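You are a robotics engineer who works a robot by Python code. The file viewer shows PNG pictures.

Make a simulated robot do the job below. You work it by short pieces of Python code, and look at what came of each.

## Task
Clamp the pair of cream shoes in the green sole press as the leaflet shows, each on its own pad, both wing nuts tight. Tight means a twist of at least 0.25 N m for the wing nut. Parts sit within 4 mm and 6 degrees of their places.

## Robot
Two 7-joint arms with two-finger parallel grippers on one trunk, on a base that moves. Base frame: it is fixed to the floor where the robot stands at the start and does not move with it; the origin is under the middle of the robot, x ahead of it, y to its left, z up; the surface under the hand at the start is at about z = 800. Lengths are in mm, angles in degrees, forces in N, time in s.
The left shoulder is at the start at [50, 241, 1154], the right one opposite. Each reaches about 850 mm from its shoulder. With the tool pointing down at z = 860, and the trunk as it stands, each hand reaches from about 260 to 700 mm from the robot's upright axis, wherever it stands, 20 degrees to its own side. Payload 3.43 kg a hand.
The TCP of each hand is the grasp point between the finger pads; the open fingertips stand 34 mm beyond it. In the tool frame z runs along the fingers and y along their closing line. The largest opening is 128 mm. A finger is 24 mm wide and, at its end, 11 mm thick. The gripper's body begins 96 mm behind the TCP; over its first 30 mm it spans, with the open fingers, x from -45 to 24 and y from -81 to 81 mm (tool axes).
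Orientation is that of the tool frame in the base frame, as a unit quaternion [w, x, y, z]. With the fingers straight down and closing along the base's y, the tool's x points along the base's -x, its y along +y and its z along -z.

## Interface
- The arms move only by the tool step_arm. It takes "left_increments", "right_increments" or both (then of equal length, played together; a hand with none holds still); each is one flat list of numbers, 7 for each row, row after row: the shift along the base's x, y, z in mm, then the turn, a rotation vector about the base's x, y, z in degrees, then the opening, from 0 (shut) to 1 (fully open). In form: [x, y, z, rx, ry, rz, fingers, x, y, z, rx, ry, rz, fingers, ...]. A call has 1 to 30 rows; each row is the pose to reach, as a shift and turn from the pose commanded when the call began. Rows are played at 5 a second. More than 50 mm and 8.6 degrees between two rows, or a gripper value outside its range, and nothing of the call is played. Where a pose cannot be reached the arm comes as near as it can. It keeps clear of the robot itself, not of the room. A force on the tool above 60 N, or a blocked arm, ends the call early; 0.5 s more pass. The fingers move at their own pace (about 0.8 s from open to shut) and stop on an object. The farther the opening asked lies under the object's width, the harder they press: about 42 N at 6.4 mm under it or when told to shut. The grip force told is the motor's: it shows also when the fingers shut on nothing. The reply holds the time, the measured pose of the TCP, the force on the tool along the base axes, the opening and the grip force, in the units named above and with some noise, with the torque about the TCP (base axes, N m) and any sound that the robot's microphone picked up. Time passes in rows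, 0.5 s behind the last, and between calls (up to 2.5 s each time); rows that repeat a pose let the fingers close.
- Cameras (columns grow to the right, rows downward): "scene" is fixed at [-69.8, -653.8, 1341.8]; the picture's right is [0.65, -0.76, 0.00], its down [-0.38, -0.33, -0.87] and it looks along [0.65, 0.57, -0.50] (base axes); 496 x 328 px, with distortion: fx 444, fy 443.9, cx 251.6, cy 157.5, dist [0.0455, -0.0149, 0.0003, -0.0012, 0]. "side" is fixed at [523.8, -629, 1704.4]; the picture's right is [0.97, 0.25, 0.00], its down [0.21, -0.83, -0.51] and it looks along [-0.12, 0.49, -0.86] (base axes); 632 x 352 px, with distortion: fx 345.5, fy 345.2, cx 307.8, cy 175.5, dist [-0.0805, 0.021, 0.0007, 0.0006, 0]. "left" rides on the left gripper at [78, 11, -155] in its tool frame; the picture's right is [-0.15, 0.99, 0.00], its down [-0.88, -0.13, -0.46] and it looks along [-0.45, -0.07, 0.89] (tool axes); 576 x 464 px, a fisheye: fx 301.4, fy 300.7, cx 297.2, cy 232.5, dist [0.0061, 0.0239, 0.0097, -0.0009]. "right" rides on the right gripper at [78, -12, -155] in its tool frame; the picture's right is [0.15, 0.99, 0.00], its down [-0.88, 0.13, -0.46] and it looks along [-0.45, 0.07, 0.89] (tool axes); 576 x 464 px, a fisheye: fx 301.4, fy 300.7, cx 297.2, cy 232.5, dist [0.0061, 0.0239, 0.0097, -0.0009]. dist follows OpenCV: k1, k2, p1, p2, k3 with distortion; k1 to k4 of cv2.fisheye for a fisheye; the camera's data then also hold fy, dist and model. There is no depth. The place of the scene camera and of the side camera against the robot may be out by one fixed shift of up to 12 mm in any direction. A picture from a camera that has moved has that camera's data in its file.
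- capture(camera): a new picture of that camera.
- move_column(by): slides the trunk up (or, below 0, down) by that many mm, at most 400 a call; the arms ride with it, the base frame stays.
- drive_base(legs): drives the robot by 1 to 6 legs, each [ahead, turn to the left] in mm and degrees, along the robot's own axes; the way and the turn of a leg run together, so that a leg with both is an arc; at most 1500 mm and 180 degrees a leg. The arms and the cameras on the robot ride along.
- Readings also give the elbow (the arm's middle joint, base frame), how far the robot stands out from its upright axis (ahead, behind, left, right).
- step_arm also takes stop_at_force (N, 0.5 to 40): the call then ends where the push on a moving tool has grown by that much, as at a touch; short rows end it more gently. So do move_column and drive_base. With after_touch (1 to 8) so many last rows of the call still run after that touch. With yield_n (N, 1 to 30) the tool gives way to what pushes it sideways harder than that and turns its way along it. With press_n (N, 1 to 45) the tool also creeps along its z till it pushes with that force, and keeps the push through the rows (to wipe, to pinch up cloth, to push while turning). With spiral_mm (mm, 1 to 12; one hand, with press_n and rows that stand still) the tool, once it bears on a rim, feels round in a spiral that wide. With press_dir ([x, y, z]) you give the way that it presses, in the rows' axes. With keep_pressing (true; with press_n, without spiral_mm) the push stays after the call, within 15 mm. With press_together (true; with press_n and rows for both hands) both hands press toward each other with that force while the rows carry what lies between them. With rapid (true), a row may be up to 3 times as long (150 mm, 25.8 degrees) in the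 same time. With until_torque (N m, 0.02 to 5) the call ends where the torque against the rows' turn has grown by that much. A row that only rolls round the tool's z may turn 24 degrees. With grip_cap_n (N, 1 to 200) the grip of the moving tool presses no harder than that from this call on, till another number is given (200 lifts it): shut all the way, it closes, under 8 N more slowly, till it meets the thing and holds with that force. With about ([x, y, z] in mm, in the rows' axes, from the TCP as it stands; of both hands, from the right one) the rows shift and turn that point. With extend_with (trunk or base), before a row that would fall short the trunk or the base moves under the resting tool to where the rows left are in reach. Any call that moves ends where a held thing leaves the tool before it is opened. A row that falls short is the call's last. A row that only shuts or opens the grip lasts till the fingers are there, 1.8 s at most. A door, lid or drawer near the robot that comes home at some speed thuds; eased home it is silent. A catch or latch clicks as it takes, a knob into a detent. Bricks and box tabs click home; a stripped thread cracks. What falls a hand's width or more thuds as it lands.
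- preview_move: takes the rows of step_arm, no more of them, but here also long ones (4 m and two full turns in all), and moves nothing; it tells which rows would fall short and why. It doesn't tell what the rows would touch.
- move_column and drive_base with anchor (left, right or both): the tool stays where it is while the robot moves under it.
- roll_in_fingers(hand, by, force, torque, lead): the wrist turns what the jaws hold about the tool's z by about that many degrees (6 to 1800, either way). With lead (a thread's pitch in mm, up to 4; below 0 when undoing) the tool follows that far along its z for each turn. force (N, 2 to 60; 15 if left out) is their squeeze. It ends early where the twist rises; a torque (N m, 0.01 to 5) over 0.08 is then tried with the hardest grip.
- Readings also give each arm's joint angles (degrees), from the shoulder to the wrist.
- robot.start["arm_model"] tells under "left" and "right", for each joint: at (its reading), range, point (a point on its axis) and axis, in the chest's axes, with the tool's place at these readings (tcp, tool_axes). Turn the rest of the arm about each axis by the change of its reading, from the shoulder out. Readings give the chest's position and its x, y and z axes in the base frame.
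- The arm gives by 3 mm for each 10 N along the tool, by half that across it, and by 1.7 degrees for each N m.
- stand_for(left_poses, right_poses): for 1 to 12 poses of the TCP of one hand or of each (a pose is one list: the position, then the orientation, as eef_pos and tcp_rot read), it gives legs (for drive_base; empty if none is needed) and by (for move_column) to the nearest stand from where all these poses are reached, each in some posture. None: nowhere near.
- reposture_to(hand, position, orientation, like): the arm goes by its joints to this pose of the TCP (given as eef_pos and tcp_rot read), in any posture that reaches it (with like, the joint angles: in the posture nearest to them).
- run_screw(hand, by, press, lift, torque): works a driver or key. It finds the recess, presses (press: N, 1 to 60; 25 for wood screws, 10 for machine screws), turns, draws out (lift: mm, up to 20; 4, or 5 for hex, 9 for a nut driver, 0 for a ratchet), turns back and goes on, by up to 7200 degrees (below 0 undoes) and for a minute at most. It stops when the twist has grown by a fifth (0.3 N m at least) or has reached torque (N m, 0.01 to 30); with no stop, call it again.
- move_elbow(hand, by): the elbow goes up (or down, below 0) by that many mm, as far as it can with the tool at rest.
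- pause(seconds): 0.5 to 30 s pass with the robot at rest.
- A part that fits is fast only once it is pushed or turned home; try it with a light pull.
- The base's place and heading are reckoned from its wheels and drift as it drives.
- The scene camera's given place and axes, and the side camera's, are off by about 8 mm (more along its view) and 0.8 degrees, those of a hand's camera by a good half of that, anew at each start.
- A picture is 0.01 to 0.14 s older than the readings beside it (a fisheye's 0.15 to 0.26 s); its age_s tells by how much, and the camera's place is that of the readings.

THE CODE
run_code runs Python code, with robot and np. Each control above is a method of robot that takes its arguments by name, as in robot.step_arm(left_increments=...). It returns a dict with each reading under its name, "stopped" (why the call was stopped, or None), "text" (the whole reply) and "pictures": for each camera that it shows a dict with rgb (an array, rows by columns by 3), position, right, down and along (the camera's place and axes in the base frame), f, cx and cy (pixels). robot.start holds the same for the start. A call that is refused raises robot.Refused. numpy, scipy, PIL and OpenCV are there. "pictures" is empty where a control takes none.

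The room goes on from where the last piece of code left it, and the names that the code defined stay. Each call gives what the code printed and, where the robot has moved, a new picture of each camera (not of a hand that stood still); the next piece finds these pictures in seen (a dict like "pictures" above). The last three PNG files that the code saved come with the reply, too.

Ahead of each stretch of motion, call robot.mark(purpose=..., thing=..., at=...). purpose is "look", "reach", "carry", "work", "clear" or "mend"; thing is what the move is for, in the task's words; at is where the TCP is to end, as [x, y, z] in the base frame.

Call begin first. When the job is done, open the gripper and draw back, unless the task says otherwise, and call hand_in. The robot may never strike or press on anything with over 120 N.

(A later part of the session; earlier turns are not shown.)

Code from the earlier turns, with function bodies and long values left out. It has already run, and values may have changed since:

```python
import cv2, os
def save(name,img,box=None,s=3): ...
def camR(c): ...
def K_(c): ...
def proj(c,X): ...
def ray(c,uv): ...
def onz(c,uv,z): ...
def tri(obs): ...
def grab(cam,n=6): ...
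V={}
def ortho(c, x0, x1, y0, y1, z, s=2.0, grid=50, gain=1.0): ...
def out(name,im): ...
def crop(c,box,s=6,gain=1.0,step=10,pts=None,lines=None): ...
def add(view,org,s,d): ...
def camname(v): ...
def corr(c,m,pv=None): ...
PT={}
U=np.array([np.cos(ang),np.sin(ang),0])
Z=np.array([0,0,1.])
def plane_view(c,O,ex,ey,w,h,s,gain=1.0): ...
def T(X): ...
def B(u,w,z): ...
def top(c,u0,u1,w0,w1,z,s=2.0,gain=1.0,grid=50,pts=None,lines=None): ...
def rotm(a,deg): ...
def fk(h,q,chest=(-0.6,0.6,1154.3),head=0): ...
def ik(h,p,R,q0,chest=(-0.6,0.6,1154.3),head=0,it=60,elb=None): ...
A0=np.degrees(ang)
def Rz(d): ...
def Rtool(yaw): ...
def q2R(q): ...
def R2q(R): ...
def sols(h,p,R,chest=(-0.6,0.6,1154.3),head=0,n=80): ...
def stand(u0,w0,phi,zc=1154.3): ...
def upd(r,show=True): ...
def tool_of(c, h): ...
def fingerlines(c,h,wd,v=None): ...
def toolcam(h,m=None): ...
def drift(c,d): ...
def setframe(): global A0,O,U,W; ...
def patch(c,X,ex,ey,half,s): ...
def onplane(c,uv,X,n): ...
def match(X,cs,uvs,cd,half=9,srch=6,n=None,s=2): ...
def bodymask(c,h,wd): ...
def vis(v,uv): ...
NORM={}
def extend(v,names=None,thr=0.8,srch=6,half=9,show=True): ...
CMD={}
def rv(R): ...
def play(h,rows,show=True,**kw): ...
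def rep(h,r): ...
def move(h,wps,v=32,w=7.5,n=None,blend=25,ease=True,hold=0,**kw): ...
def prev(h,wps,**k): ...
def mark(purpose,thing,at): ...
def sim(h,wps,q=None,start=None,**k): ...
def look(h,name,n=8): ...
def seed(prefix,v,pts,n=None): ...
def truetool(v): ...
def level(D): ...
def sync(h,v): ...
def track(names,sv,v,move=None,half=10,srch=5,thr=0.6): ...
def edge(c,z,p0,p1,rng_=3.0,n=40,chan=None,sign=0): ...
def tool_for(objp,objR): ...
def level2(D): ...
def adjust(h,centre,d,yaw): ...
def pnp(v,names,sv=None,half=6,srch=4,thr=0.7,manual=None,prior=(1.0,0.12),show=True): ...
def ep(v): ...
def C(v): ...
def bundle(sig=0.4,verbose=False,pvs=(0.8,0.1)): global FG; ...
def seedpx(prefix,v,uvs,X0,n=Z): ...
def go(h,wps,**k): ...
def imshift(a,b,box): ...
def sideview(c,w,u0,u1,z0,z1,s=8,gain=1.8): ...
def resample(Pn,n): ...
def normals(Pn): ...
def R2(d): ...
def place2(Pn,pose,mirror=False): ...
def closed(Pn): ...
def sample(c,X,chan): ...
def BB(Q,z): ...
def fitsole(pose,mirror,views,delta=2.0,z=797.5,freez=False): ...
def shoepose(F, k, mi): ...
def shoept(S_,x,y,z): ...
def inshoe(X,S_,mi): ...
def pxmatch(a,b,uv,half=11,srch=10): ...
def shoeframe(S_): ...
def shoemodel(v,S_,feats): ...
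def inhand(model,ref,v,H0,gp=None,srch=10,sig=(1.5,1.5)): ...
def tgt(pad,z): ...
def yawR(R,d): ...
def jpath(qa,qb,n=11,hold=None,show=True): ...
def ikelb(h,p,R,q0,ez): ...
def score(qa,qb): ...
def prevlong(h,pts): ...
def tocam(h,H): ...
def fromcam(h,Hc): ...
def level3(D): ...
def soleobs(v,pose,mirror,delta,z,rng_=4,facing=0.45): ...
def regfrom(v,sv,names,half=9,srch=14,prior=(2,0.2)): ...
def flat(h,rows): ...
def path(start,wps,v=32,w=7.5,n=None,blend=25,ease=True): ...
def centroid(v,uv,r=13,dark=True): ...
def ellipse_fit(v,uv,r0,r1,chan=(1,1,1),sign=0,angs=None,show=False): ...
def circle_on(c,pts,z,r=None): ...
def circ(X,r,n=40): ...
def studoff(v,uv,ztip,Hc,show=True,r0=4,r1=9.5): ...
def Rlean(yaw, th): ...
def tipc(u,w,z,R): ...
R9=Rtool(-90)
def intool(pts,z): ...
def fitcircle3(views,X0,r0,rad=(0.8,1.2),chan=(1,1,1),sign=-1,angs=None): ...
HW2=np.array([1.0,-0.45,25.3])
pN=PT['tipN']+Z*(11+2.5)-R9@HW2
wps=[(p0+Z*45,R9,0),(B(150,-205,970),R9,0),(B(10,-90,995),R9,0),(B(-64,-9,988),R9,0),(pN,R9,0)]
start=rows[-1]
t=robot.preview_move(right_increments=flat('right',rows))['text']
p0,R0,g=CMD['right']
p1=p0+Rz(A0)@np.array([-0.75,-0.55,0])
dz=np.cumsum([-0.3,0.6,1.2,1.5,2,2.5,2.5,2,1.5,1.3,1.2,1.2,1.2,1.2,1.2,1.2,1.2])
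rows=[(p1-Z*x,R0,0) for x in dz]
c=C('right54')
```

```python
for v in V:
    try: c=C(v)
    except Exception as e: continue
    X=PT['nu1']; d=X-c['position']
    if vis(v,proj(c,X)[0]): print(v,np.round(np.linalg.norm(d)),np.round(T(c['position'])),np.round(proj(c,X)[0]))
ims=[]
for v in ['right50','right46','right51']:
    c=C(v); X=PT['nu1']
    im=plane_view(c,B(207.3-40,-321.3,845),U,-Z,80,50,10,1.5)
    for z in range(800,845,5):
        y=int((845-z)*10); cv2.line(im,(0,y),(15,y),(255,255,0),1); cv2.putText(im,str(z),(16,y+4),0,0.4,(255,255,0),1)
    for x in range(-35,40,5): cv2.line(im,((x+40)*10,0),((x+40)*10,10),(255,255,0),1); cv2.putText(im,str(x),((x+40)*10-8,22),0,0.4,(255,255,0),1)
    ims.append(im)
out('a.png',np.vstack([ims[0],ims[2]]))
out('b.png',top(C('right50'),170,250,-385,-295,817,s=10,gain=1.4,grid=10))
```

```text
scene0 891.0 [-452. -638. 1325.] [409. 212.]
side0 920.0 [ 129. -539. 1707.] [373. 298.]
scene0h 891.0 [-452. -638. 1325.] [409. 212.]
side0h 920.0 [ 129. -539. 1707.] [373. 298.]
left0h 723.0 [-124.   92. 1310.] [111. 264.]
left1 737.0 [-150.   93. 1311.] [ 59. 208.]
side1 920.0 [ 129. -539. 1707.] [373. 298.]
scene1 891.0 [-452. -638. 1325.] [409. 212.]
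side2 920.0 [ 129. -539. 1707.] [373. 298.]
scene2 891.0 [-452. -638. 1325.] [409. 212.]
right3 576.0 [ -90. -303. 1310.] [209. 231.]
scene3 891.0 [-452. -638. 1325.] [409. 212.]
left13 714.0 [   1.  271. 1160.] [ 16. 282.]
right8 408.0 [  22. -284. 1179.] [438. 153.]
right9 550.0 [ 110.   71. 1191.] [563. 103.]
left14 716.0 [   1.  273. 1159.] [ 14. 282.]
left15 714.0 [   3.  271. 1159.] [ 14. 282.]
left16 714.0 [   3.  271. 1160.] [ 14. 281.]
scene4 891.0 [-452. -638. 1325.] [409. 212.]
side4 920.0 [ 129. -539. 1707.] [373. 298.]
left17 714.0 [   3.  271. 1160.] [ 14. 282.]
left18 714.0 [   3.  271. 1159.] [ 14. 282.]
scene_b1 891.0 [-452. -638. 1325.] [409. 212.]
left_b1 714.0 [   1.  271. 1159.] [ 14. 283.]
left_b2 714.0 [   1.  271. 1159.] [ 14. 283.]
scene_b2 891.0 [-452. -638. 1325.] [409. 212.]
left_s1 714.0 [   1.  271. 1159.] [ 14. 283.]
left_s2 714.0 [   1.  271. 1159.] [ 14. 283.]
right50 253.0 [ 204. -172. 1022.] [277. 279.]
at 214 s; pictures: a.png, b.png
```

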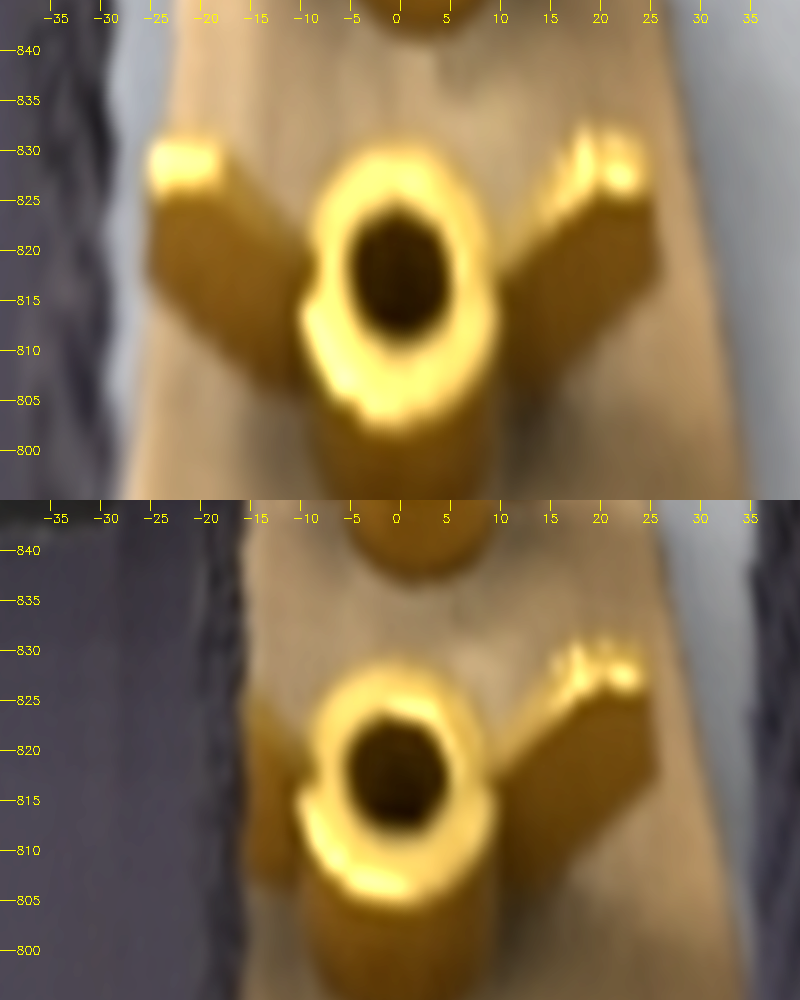

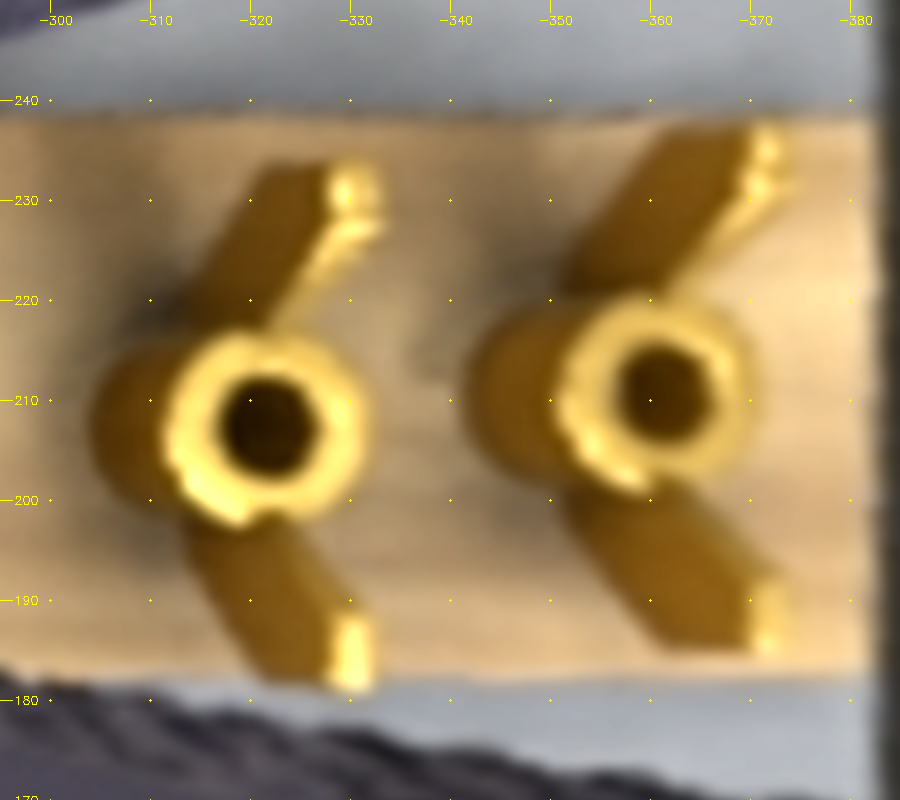

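```python
am=robot.start['arm_model']['right']
print({k:(v if k!='joints' else [(j['range']) for j in v]) for k,v in am.items()} if isinstance(am,dict) else am)
obs=pnp('right54',['scN','scM','pNL'],sv='right30',manual={},prior=(1.5,0.15))
sync('right','right54'); g=44/128; gN=28/128
R0_=Rtool(0)
CMD['right'][2]=g
wps=[(B(-69,-4,990),R9,g),(B(60,-170,990),Rtool(-50),g),(B(203,-315,920),Rtool(-2),gN),(B(207.3,-321.3,872),R0_,gN)]
print(prev('right',wps,blend=22)); q=sim('right',wps,blend=22)
CMD['right'][2]=0
```

```text
{'at': [-0.13, 130.47, 28.29, 113.81, -42.23, 93.77, -143.87], 'range': [[-66.0, 170.0], [-23.0, 147.0], [-147.0, 147.0], [2.0, 144.0], [-164.0, 164.0], [-115.0, 115.0], [-172.0, 172.0]], 'point': [[50.0, -176.8, 0.0], [50.0, -241.2, 0.0], [50.1, -311.9, 60.4], [68.1, -470.8, 208.4], [152.6, -425.7, 229.5], [316.9, -305.7, 243.0], [316.9, -305.7, 188.0]], 'axis': [[0.0, -1.0, 0.0], [-1.0, 0.0, 0.0022], [0.0014, -0.7607, 0.6491], [-0.4725, 0.5715, 0.6709], [0.8057, 0.5886, 0.066], [-0.5899, 0.8075, 0.0003], [0.0001, 0.0004, -1.0]], 'slides': [False, False, False, False, False, False, False], 'tcp': [317.0, -305.6, 7.0], 'tool_axes': [[-1.0, -0.0003, -0.0001], [-0.0003, 1.0, 0.0004], [0.0001, 0.0004, -1.0]]}
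right54 tcp [-69.64  -0.85 942.81] rot [ -0.01   0.26 -89.94] pv [ 0.32 -0.03  0.03 -0.01 -0.04  0.12] {'scN': [-0.2, 0.0], 'scM': [-0.1, 0.0], 'pNL': [0.2, -0.1]}
every row is in reach
[-69.  -2. 959.] [ 96.  23. -87. 110. -83.  93.  20.] 0.0 [  16. -290. 1178.]
[-66.  -8. 985.] [ 98.  24. -85. 110. -80.  95.  19.] 0.0 [  14. -296. 1191.]
[-50. -29. 990.] [ 98.  28. -84. 111. -80.  96.  10.] 0.0 [  15. -320. 1190.]
[-30. -54. 990.] [ 97.  33. -84. 112. -80.  97.   0.] 0.0 [  13. -349. 1186.]
[-11. -79. 990.] [ 97.  38. -83. 113. -81.  98. -11.] 0.0 [   8. -375. 1182.]
[   9. -104.  990.] [ 96.  43. -83. 112. -81.  99. -21.] 0.0 [   2. -400. 1178.]
[  28. -129.  990.] [ 96.  48. -83. 112. -82.  99. -33.] 0.0 [  -5. -423. 1174.]
[  47. -154.  990.] [ 95.  52. -82. 110. -83. 100. -44.] 0.0 [ -14. -443. 1171.]
[  67. -177.  986.] [ 95.  55. -82. 108. -84. 100. -56.] 0.0 [ -22. -459. 1168.]
[  88. -199.  976.] [ 93.  58. -83. 105. -86.  99. -69.] 0.0 [ -29. -471. 1162.]
[ 109. -220.  966.] [ 92.  60. -83. 102. -87.  98. -82.] 0.0 [ -34. -480. 1158.]
[ 130. -241.  956.] [ 91.  61. -84.  98. -88.  97. -94.] 0.0 [ -39. -487. 1154.]
[ 151. -262.  945.] [  90.   62.  -84.   93.  -90.   96. -107.] 0.0 [ -42. -491. 1151.]
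[ 172. -284.  935.] [  89.   62.  -85.   88.  -91.   94. -120.] 0.0 [ -43. -493. 1148.]
[ 193. -305.  924.] [  88.   62.  -85.   82.  -91.   93. -132.] 0.0 [ -42. -492. 1145.]
[ 204. -317.  903.] [  86.   62.  -86.   79.  -92.   90. -140.] 0.0 [ -41. -490. 1139.]
[ 206. -320.  883.] [  84.   62.  -87.   78.  -92.   88. -141.] 0.0 [ -41. -490. 1133.]
[ 207. -321.  874.] [  83.   62.  -87.   77.  -93.   86. -142.] 0.0 [ -41. -489. 1130.]
[ 207. -321.  872.] [  83.   62.  -87.   77.  -93.   86. -142.] 0.0 [ -41. -489. 1130.]
at 214 s; pictures: scene, side
```

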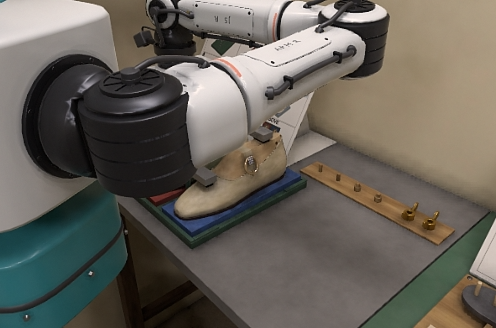

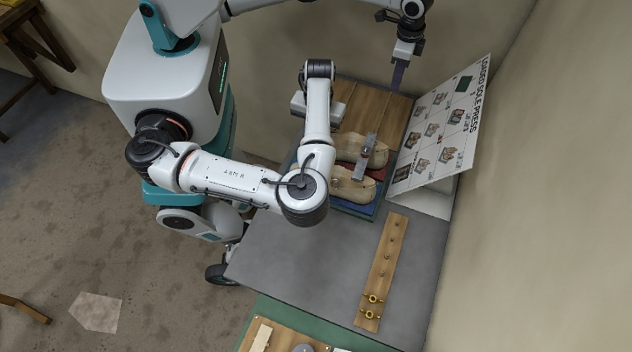

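```python
p0,R0,_=CMD['right']
mark('clear','second washer',B(-69,-4,985))
play('right',[(p0,R0,g)],show=False)
mark('reach','wing nut',B(207.3,-321.3,840.5))
r=go('right',wps,blend=22)
look('right','right55',8)
obs=pnp('right55',['nu1','nu2','stNR','stFR','tNR'],manual={},prior=(1.2,0.12))
c=C('right55')
out('a.png',crop(c,(200,130,400,300),6,gain=1.3,pts=proj(c,np.array([PT[k] for k in ['nu1','nu2','stNR','stFR']]))))
```

```text
t 219.8 right tcp [ 207.6 -321.2  873.4] rot [ 0.2 -0.2 -0. ] F [-0.  -0.4  0.5] M [0.03 0.01 0.02] w 28.3 gf 0.0
   q [81.2, 61.6, -84.6, 77.1, -93.6, 86.5, -142.2] elbow [ -42. -488. 1126.] chest z 1150.3 stopped None ["right joints allow a turn about the tool's z of: [310.0, -30.0]"]
right55 cam-implied tcp [ 208.1  -320.93  872.22] minus cmd [0.8  0.37 0.22] [ 0.18 -0.42  0.15]
right55 tcp [ 207.09 -321.19  870.69] rot [ 0.19 -0.37  0.13] pv [-0.13 -1.48  0.87  0.05  0.01  0.02] {'nu1': [-0.2, -0.1], 'stNR': [0.2, 0.0], 'stFR': [0.0, -0.0]}
at 220 s; pictures: scene, right, side, a.png
```

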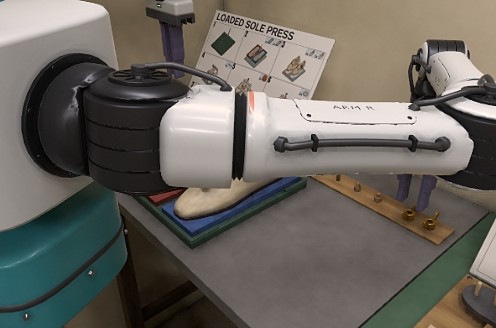

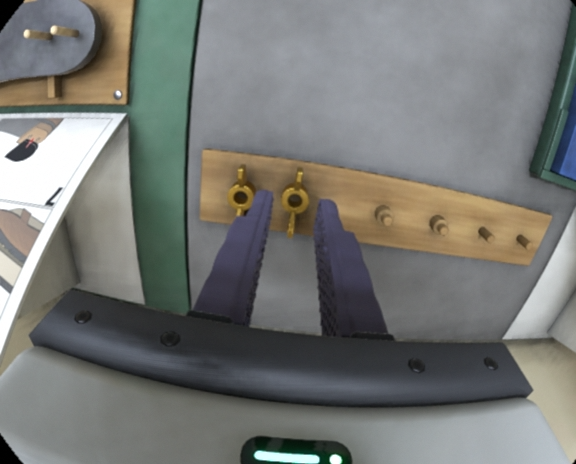

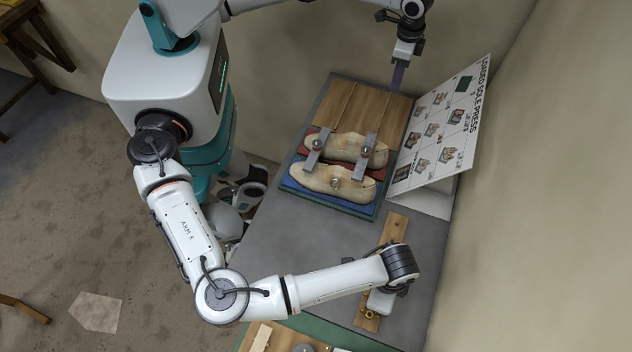

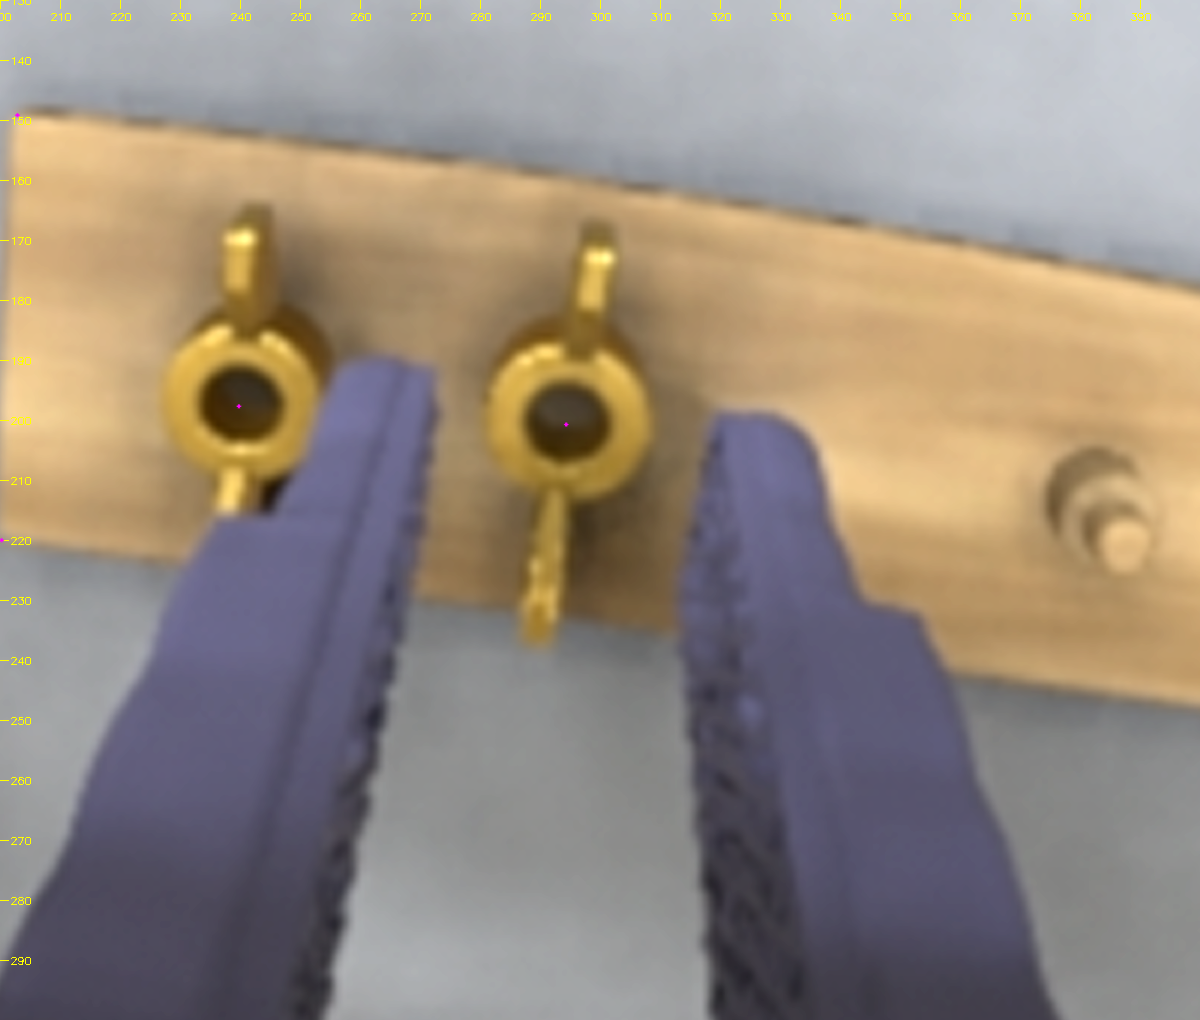

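```python
pts=ellipse_fit('right55',(294.5,200.3),5,9.5,chan=(1,1,0),sign=1)
X,r_,e=circle_on(c,pts,817); print('hole',T(X),r_,e)
pts2=ellipse_fit('right55',(294.5,200.3),11,17,chan=(1,0,-1),sign=-1,angs=np.r_[np.arange(-20,75,7.5),np.arange(120,205,7.5)]); X2,r2,e2=circle_on(c,pts2,817); print('hub',T(X2),r2,e2)
sync('right','right55')
pg=X-R0_@np.array([0,-0.45,23.5]); print(T(pg))
if np.linalg.norm((X-PT['nu1'])[:2])<1.5:
    r=go('right',[(pg+Z*22,R0_,gN),(pg,R0_,gN)],v=6,blend=8,ease=([0.6],[0.6,0.25]),stop_at_force=6)
    if r['stopped'] is None:
        r=play('right',[(pg,R0_,0)],grip_cap_n=200)
    look('right','right56',8)
    obs=pnp('right56',['nu1','stNR','stFR'],manual={},prior=(1.0,0.12))
    out('a.png',crop(V['right56'],(240,160,350,280),8,gain=1.3))
```

```text
hole [ 206.9816273  -321.27481924  817.        ] 5.253232850952271 0.05664832492941674
hub [ 207.2164447 -321.0983447  817.       ] 9.888877109581577 0.10160153394136628
[ 206.9816273  -320.82481924  840.5       ]
t 221.7 right tcp [ 207.2 -320.3  842. ] rot [ 0.3  0.3 -0. ] F [ 0.2  0.4 -0.8] M [0.01 0.01 0.01] w 28.3 gf 0.1
   q [79.5, 60.5, -87.5, 75.0, -92.9, 82.4, -143.1] elbow [ -39. -482. 1120.] chest z 1150.7 stopped None ["right joints allow a turn about the tool's z of: [310.0, -30.0]"]
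t 222.5 right tcp [ 207.1 -320.2  841.9] rot [ 0.3  0.3 -0. ] F [-1.1  0.   0.3] M [-0.01  0.01 -0.01] w 18.9 gf 41.9
   q [79.5, 60.5, -87.5, 75.0, -92.9, 82.4, -143.1] elbow [ -39. -482. 1120.] chest z 1150.8 stopped None ["right joints allow a turn about the tool's z of: [310.0, -30.0]"]
right56 cam-implied tcp [ 207.53 -320.97  841.02] minus cmd [ 0.55 -0.14  0.52] [ 0.23  0.47 -0.01]
right56 tcp [ 207.42 -321.03  840.84] rot [0.22 0.48 0.03] pv [-0.07 -0.15  0.1   0.01  0.01 -0.04] {'nu1': [0.0, -0.1], 'stNR': [-0.2, 0.1], 'stFR': [0.2, -0.0]}
at 223 s; pictures: scene, right, side, a.png
```

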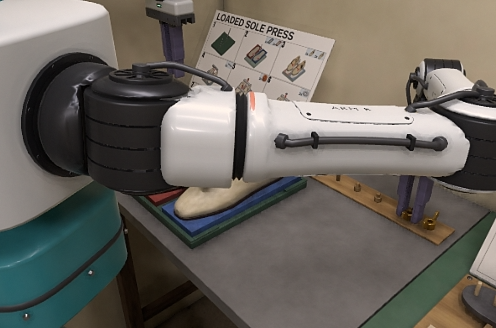

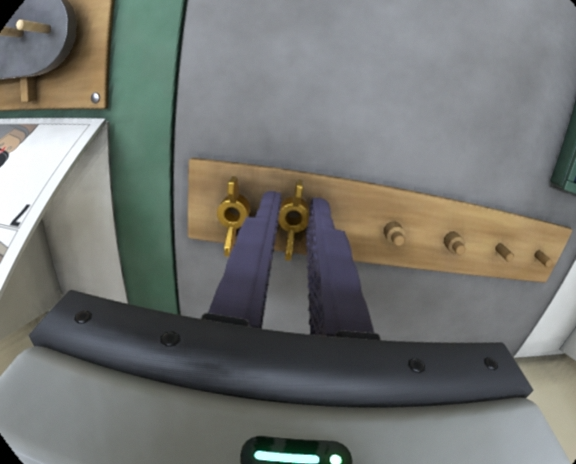

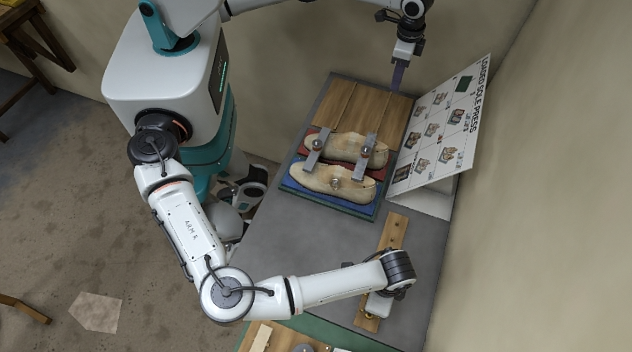

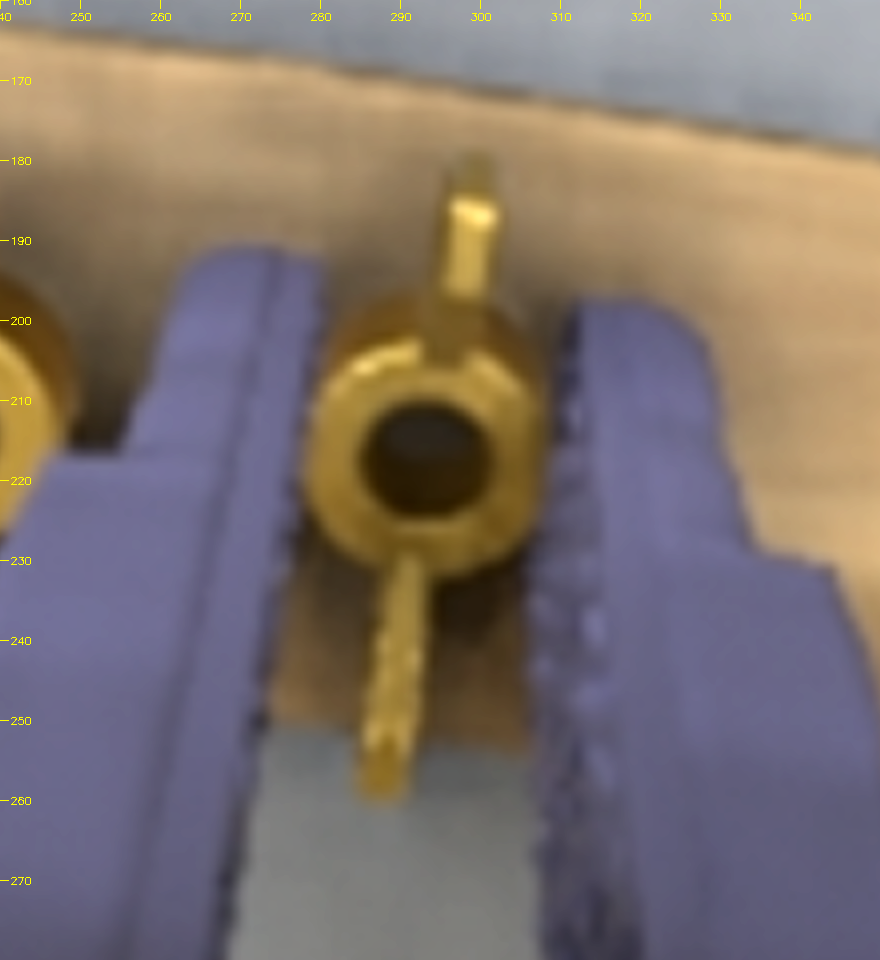

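```python
p,R=truetool('right56'); zt=T(p)[2]-817
pts=ellipse_fit('right56',(293.3,217.5),6,11,chan=(1,1,0),sign=1)
HN,r_,e=intool(pts,zt); print(HN,r_,e)
sync('right','right56'); CMD['right'][2]=0
p0,R0,_=CMD['right']
Rs=Rtool(50)
pF=PT['tipF']+Z*(10+13.5)-Rs@HN; print(T(pF))
wps=[(p0+Z*50,Rtool(0),0),(B(170,-240,975),Rtool(16),0),(B(88,-42,1036),Rtool(46),0),(pF+Z*7,Rs,0),(pF,Rs,0)]
mark('carry','wing nut',B(68.3,0.3,1010))
rows=[(p0+Z*x,Rtool(0),0) for x in (3,10,22)]
start=rows[-1]; rows+=path(start,wps,blend=30,ease=([0.6],[0.65,0.3,0.06]))
t=robot.preview_move(right_increments=flat('right',rows))['text']; print(t,len(rows))
q=sim('right',wps,start=start,blend=30)
```

```text
[-0.02308797 -0.42643711 23.83875654] 5.250782046526305 0.04127876526844432
[  67.75848956    0.35642208 1022.03875654]
every row is in reach 19
[ 207. -321.  878.] [  83.   61.  -86.   77.  -93.   87. -142.] 0.0 [ -42. -489. 1132.]
[ 202. -310.  902.] [  85.   61.  -86.   79.  -92.   90. -142.] 0.0 [ -40. -487. 1139.]
[ 192. -287.  926.] [  88.   60.  -85.   82.  -91.   93. -142.] 0.0 [ -37. -482. 1146.]
[ 182. -266.  948.] [  90.   59.  -84.   84.  -91.   96. -143.] 0.0 [ -32. -475. 1153.]
[ 172. -244.  968.] [  92.   57.  -83.   86.  -89.   98. -143.] 0.0 [ -26. -466. 1160.]
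[ 161. -219.  981.] [  93.   54.  -83.   87.  -88.  100. -143.] 0.0 [ -20. -453. 1165.]
[ 150. -191.  990.] [  94.   51.  -82.   89.  -88.  101. -143.] 0.0 [ -12. -438. 1169.]
[ 138. -163.  999.] [  95.   47.  -82.   89.  -87.  102. -143.] 0.0 [  -5. -420. 1173.]
[ 126. -135. 1007.] [  96.   43.  -82.   89.  -86.  102. -143.] 0.0 [   2. -400. 1178.]
[ 115. -106. 1016.] [  97.   39.  -81.   88.  -85.  103. -144.] 0.0 [   7. -379. 1183.]
[ 103.  -78. 1025.] [  97.   35.  -81.   87.  -85.  104. -145.] 0.0 [  11. -355. 1188.]
[  91.  -49. 1032.] [  98.   30.  -81.   85.  -84.  104. -146.] 0.0 [  13. -330. 1194.]
[  78.  -22. 1033.] [  98.   25.  -81.   83.  -84.  104. -147.] 0.0 [  14. -306. 1196.]
[  69.   -1. 1028.] [  98.   22.  -81.   82.  -84.  103. -147.] 0.0 [  13. -289. 1195.]
[  68.    0. 1024.] [  98.   22.  -81.   82.  -84.  102. -147.] 0.0 [  13. -288. 1193.]
[  68.    0. 1022.] [  97.   22.  -81.   82.  -85.  102. -147.] 0.0 [  13. -288. 1192.]
at 223 s; pictures: scene, side
```

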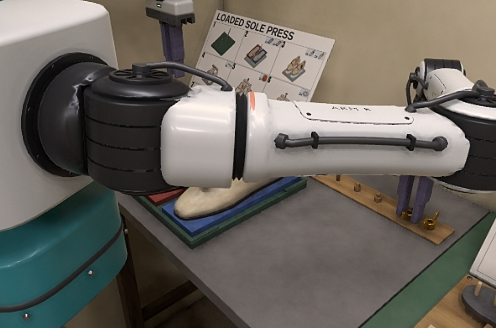

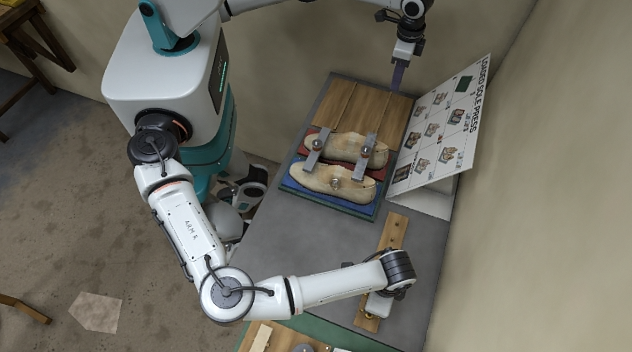

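```python
r=play('right',rows)
look('right','right57',8)
obs=pnp('right57',['scN','scM','scF','tipN','pNL','pFL','pNR','pFR','eNL','eNR','stNL','stFL','lfBR'],manual={},prior=(1.5,0.15))
c=C('right57'); p,R=truetool('right57'); hole=p+R@HN; print('hole',T(hole))
out('a.png',crop(c,(255,165,335,265),10,gain=1.2,lines=[proj(c,circ(hole,5.25)),proj(c,circ(PT['tipF'],4)),proj(c,circ(B(68.1,0.1,959.4),15))]))
out('b.png',crop(c,(60,0,540,400),2.5,pts=proj(c,np.array([PT[k] for k in ['scN','scM','scF','tipN','pNL','pFL','pNR','pFR','eNL','eNR','stNL','stFL','lfBR']]))))
```

```text
t 226.6 right tcp [  68.8    0.4 1024.4] rot [ 0.3 -0.2 49.7] F [0.4 0.5 0. ] M [-0.03 -0.02 -0.02] w 18.9 gf 42.1
   q [98.4, 22.3, -81.5, 81.6, -84.0, 102.3, -146.9] elbow [  12. -288. 1192.] chest z 1146.0 stopped None ["right joints allow a turn about the tool's z of: [320.0, -20.0]"]
right57 cam-implied tcp [  68.23    0.   1023.3 ] minus cmd [ 0.47 -0.35  1.26] [ 0.32 -0.04 -0.18]
right57 tcp [  69.2     0.2  1026.99] rot [ 0.26 -0.27 49.8 ] pv [-0.51  2.11 -2.96 -0.07 -0.07 -0.01] {'scN': [0.0, 0.1], 'scM': [0.8, -0.1], 'pFR': [-0.4, 0.1], 'stNL': [0.3, -0.2], 'lfBR': [-2.2, 0.4]}
hole [  69.59523368    0.08155565 1003.15383073]
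at 227 s; pictures: scene, right, side, a.png, b.png
```

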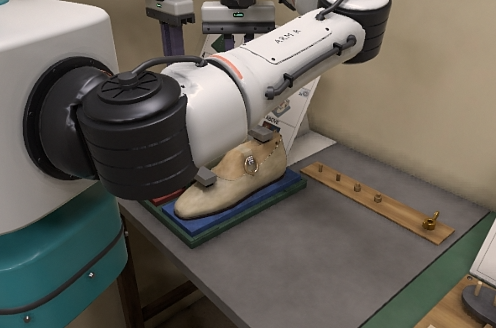

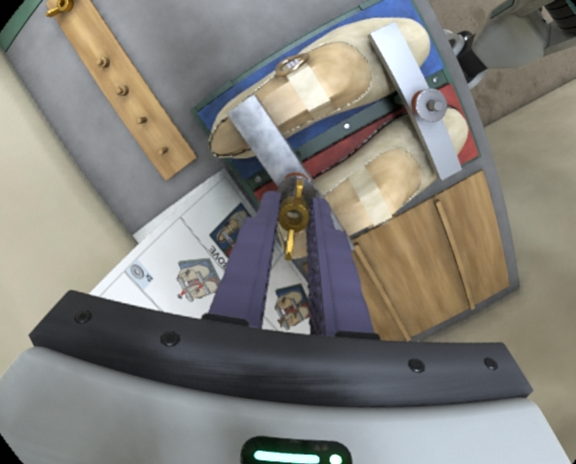

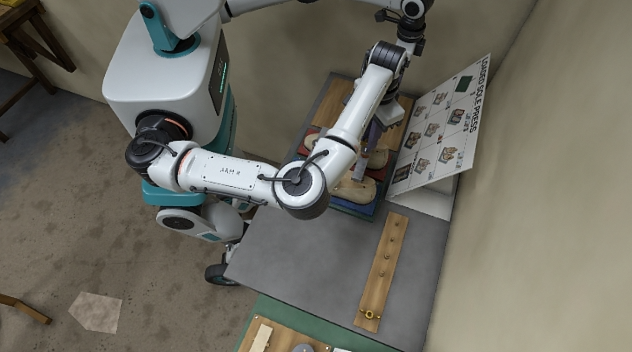

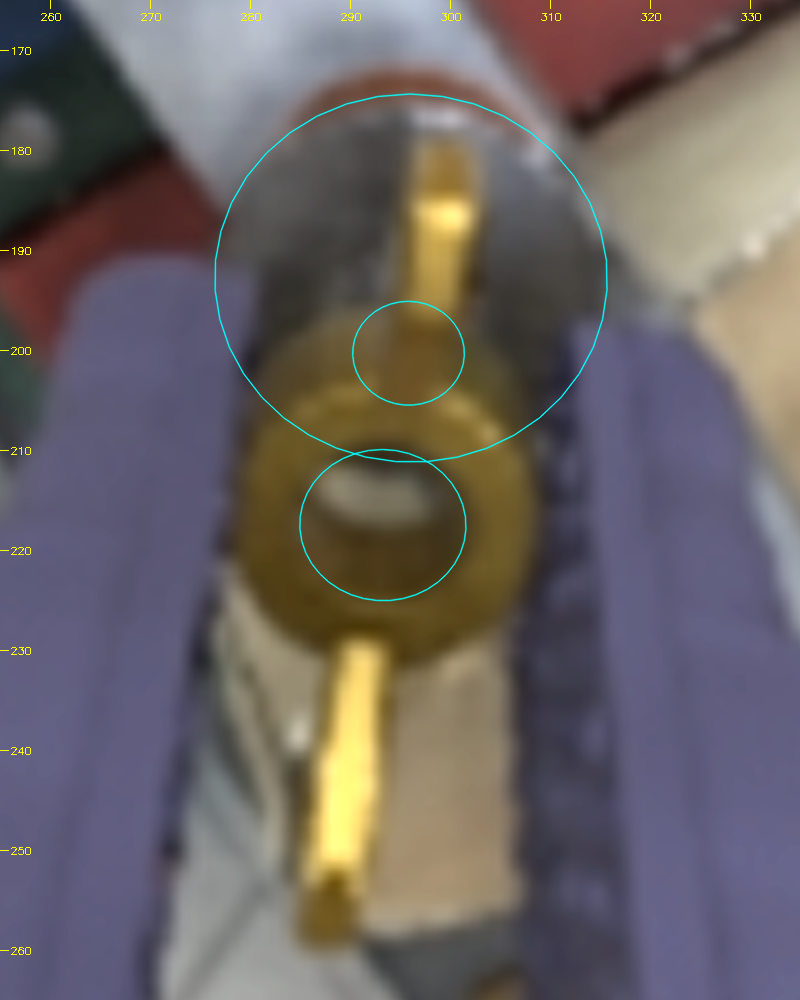

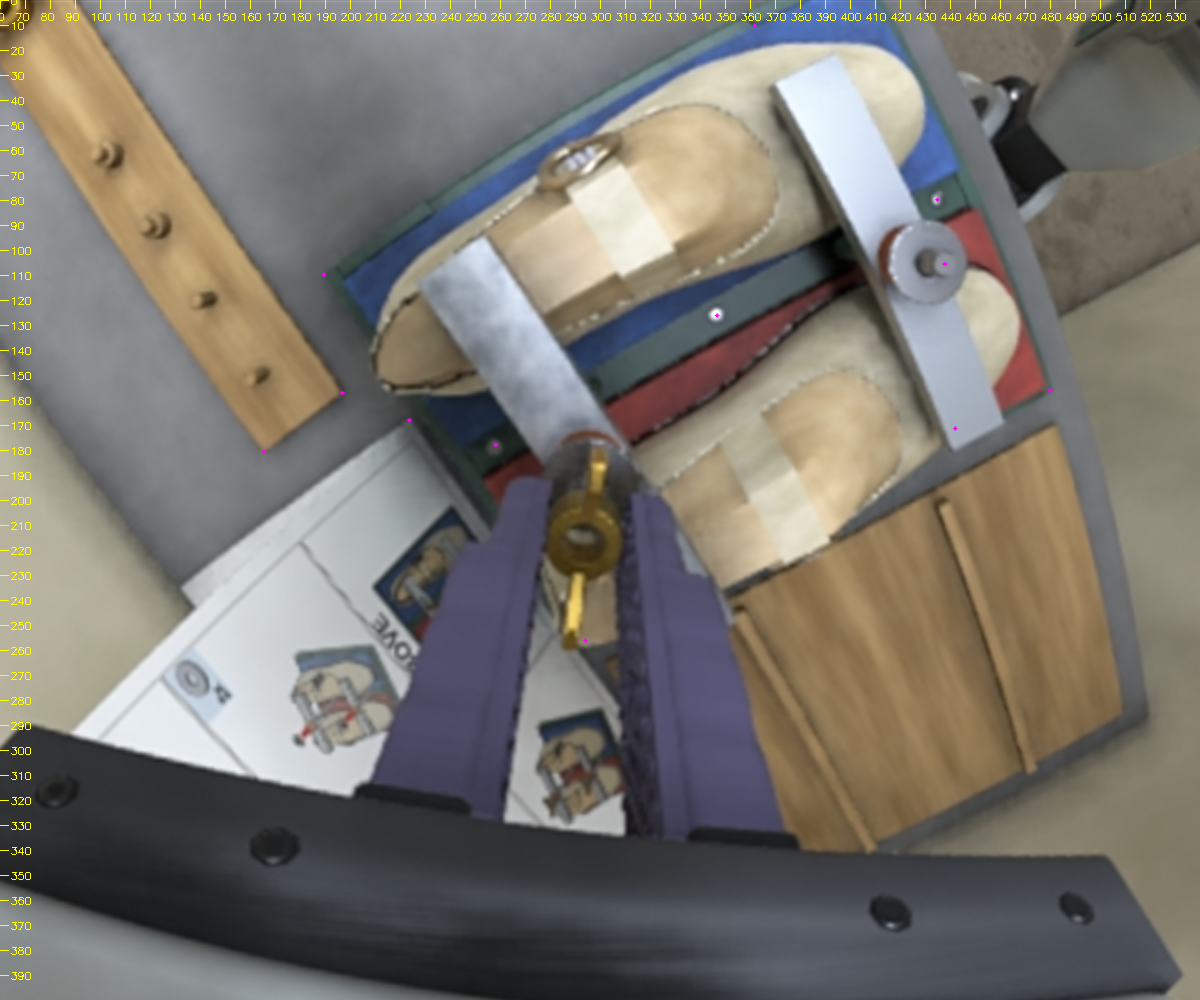

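```python
ims=[]
for k in ['tipN','scN','scM','scF','stNL','stFL','pFR','pNL']:
    uv=proj(c,PT[k])[0]; x0,y0=np.round(uv-10).astype(int)
    im=crop(c,(x0,y0,x0+20,y0+20),14,gain=1.3,step=5,pts=uv); cv2.putText(im,k,(100,270),0,0.6,(0,255,0),1); ims.append(im)
out('a.png',np.vstack([np.hstack(ims[:4]),np.hstack(ims[4:])]))
V['left_n']=grab('left',8)
out('b.png',crop(V['left_n'],(0,200,70,290),11,gain=1.6))
```

```text
at 227 s; pictures: a.png, b.png
```

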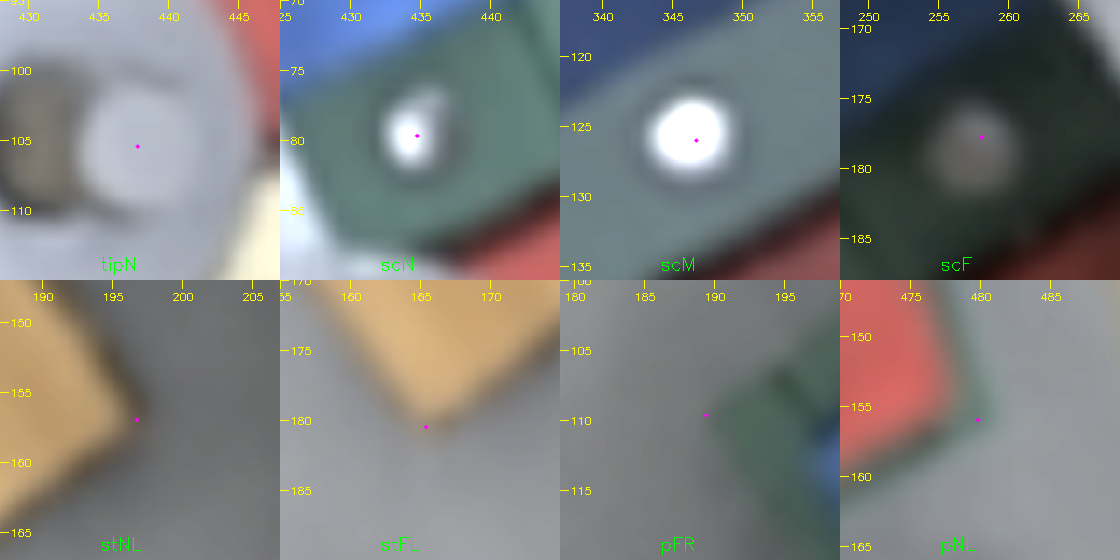

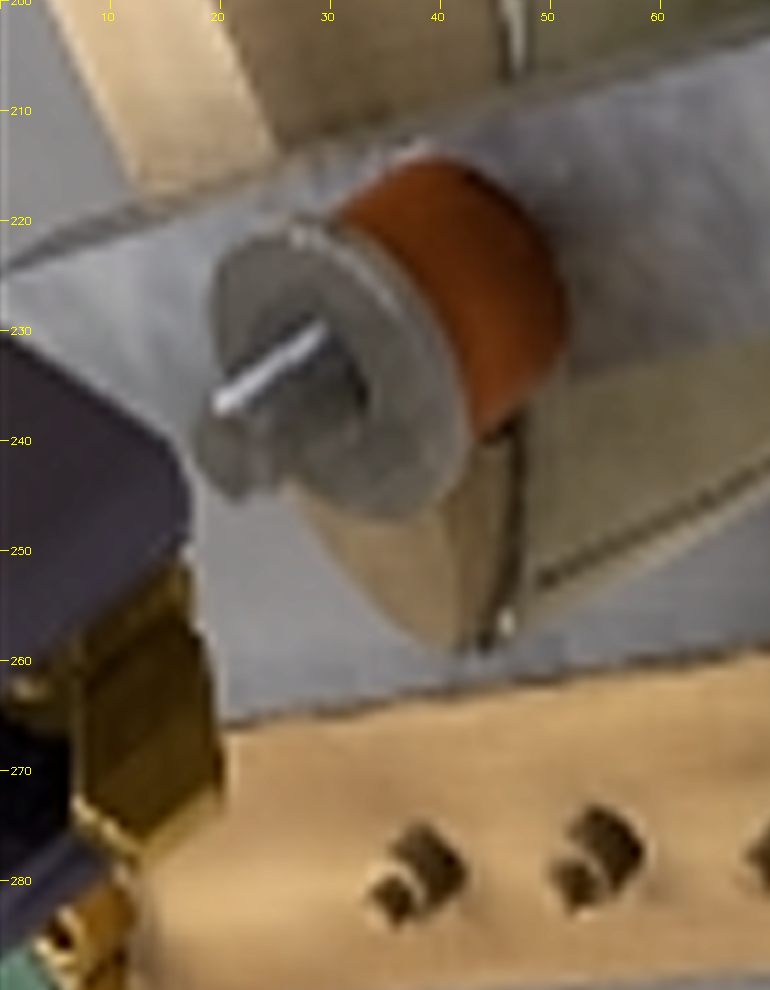

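```python
man={k:np.array(v) for k,v in dict(tipN=(437.6,105.6),scN=(435.0,79.5),scM=(346.3,125.8),scF=(257.5,178.3),stNL=(196.3,157.0),stFL=(165.2,180.7),pFR=(189.3,109.6),pNL=(480.8,156.4)).items()}
obs=pnp('right57',[],manual=man,prior=(1.0,0.15))
c=C('right57'); p,R=truetool('right57'); hole=p+R@HN; print('hole',T(hole),'bottom',T(p+R@(HN+[0,0,13.5])))
out('a.png',crop(c,(265,160,325,215),16,gain=1.5,lines=[proj(c,circ(PT['tipF'],4)),proj(c,circ(B(68.1,0.1,959.4),15)),proj(c,circ(B(68.1,0.1,940),12.6))]))
```

```text
right57 tcp [  68.5     0.55 1025.56] rot [ 0.18 -0.36 49.8 ] pv [ 0.58  1.29 -1.71 -0.1  -0.18 -0.07] {'tipN': [0.4, -0.1], 'scN': [0.1, 0.1], 'scM': [0.3, 0.3], 'scF': [0.2, -0.2], 'stNL': [-0.1, 0.1], 'stFL': [-0.3, -0.0], 'pFR': [-0.5, 0.1], 'pNL': [-0.5, -0.1]}
hole [  68.94081879    0.41577229 1001.72145051] bottom [ 68.99868656   0.48688586 988.22176184]
at 227 s; pictures: a.png
```

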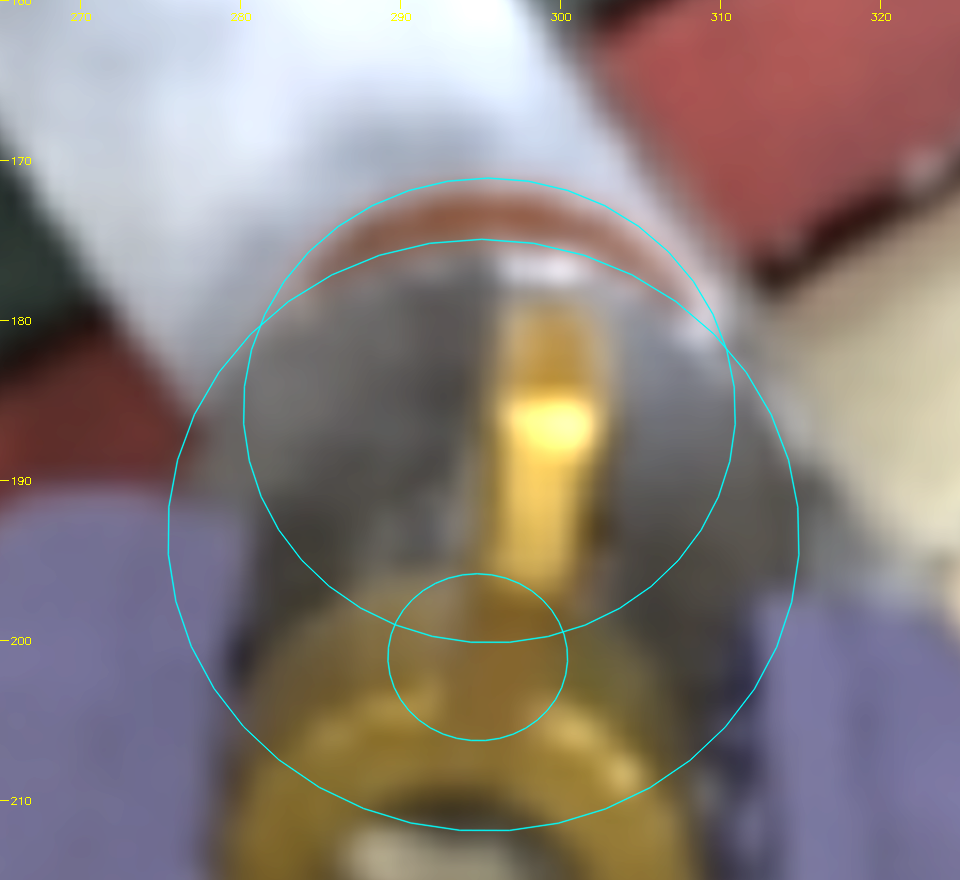

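```python
p0,R0,g=CMD['right']
p1=p0+Rz(A0)@np.array([-0.6,-0.2,0])
dz=np.cumsum([1.5,2.5,2.5,2,1.5,1.2,1,1,1,1,1,1,1,1,1,1,1])
rows=[(p1-Z*x,R0,0) for x in dz]; print(dz[-1])
r=play('right',rows,stop_at_force=3)
look('right','right58',8); V['left_n']=grab('left',8)
obs=pnp('right58',[],manual={k:match(PT[k],C('right57'),man[k],C('right58'),6,4,NORM.get(k))[0] for k in man},prior=(1.0,0.15))
c=C('right58'); p,R=truetool('right58'); hole=p+R@HN; print('hole',T(hole),'bottom',T(p+R@(HN+[0,0,13.5])))
out('a.png',crop(c,(265,165,325,240),13,gain=1.5,lines=[proj(c,circ(PT['tipF'],4)),proj(c,circ(B(68.1,0.1,959.4),15))]))
out('b.png',crop(V['left_n'],(0,200,70,290),11,gain=1.6))
```

```text
22.2
t 230.1 right tcp [  68.9   -0.9 1004.9] rot [ 0.3 -0.2 49.7] F [ 0.4  0.6 -0.4] M [-0.04  0.04 -0.01] w 18.9 gf 41.9
   q [96.5, 23.0, -82.3, 83.2, -85.2, 100.5, -146.3] elbow [  15. -292. 1183.] chest z 1146.0 stopped stopped in row 15 (right hand): the force on the tool changed by as much as was asked; the commanded pose now lies on the row's line, as far along as the tool got ["right joints allow a turn about the tool's z of: [320.0, -20.0]", "stopped in row 15 (right hand): the force on the tool changed by as much as was asked; the commanded pose now lies on the row's line, as far along as the tool got"]
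right58 cam-implied tcp [  68.     -0.38 1003.69] minus cmd [-0.88  0.54 -1.21] [-0.01  0.04  0.1 ]
right58 tcp [  67.98    0.53 1003.13] rot [ 0.21 -0.32 49.84] pv [ 0.78  0.16  0.86 -0.09 -0.1  -0.07] {'tipN': [0.2, -0.2], 'scN': [0.0, 0.4], 'scM': [0.3, 0.5], 'scF': [0.1, -0.5], 'stNL': [-0.0, 0.0], 'stFL': [-0.0, -0.1], 'pFR': [-0.2, 0.4], 'pNL': [-0.7, -0.4]}
hole [ 68.39765988   0.40768118 979.28981812] bottom [ 68.44298005   0.4816055  965.79009659]
at 230 s; pictures: scene, right, side, a.png, b.png
```

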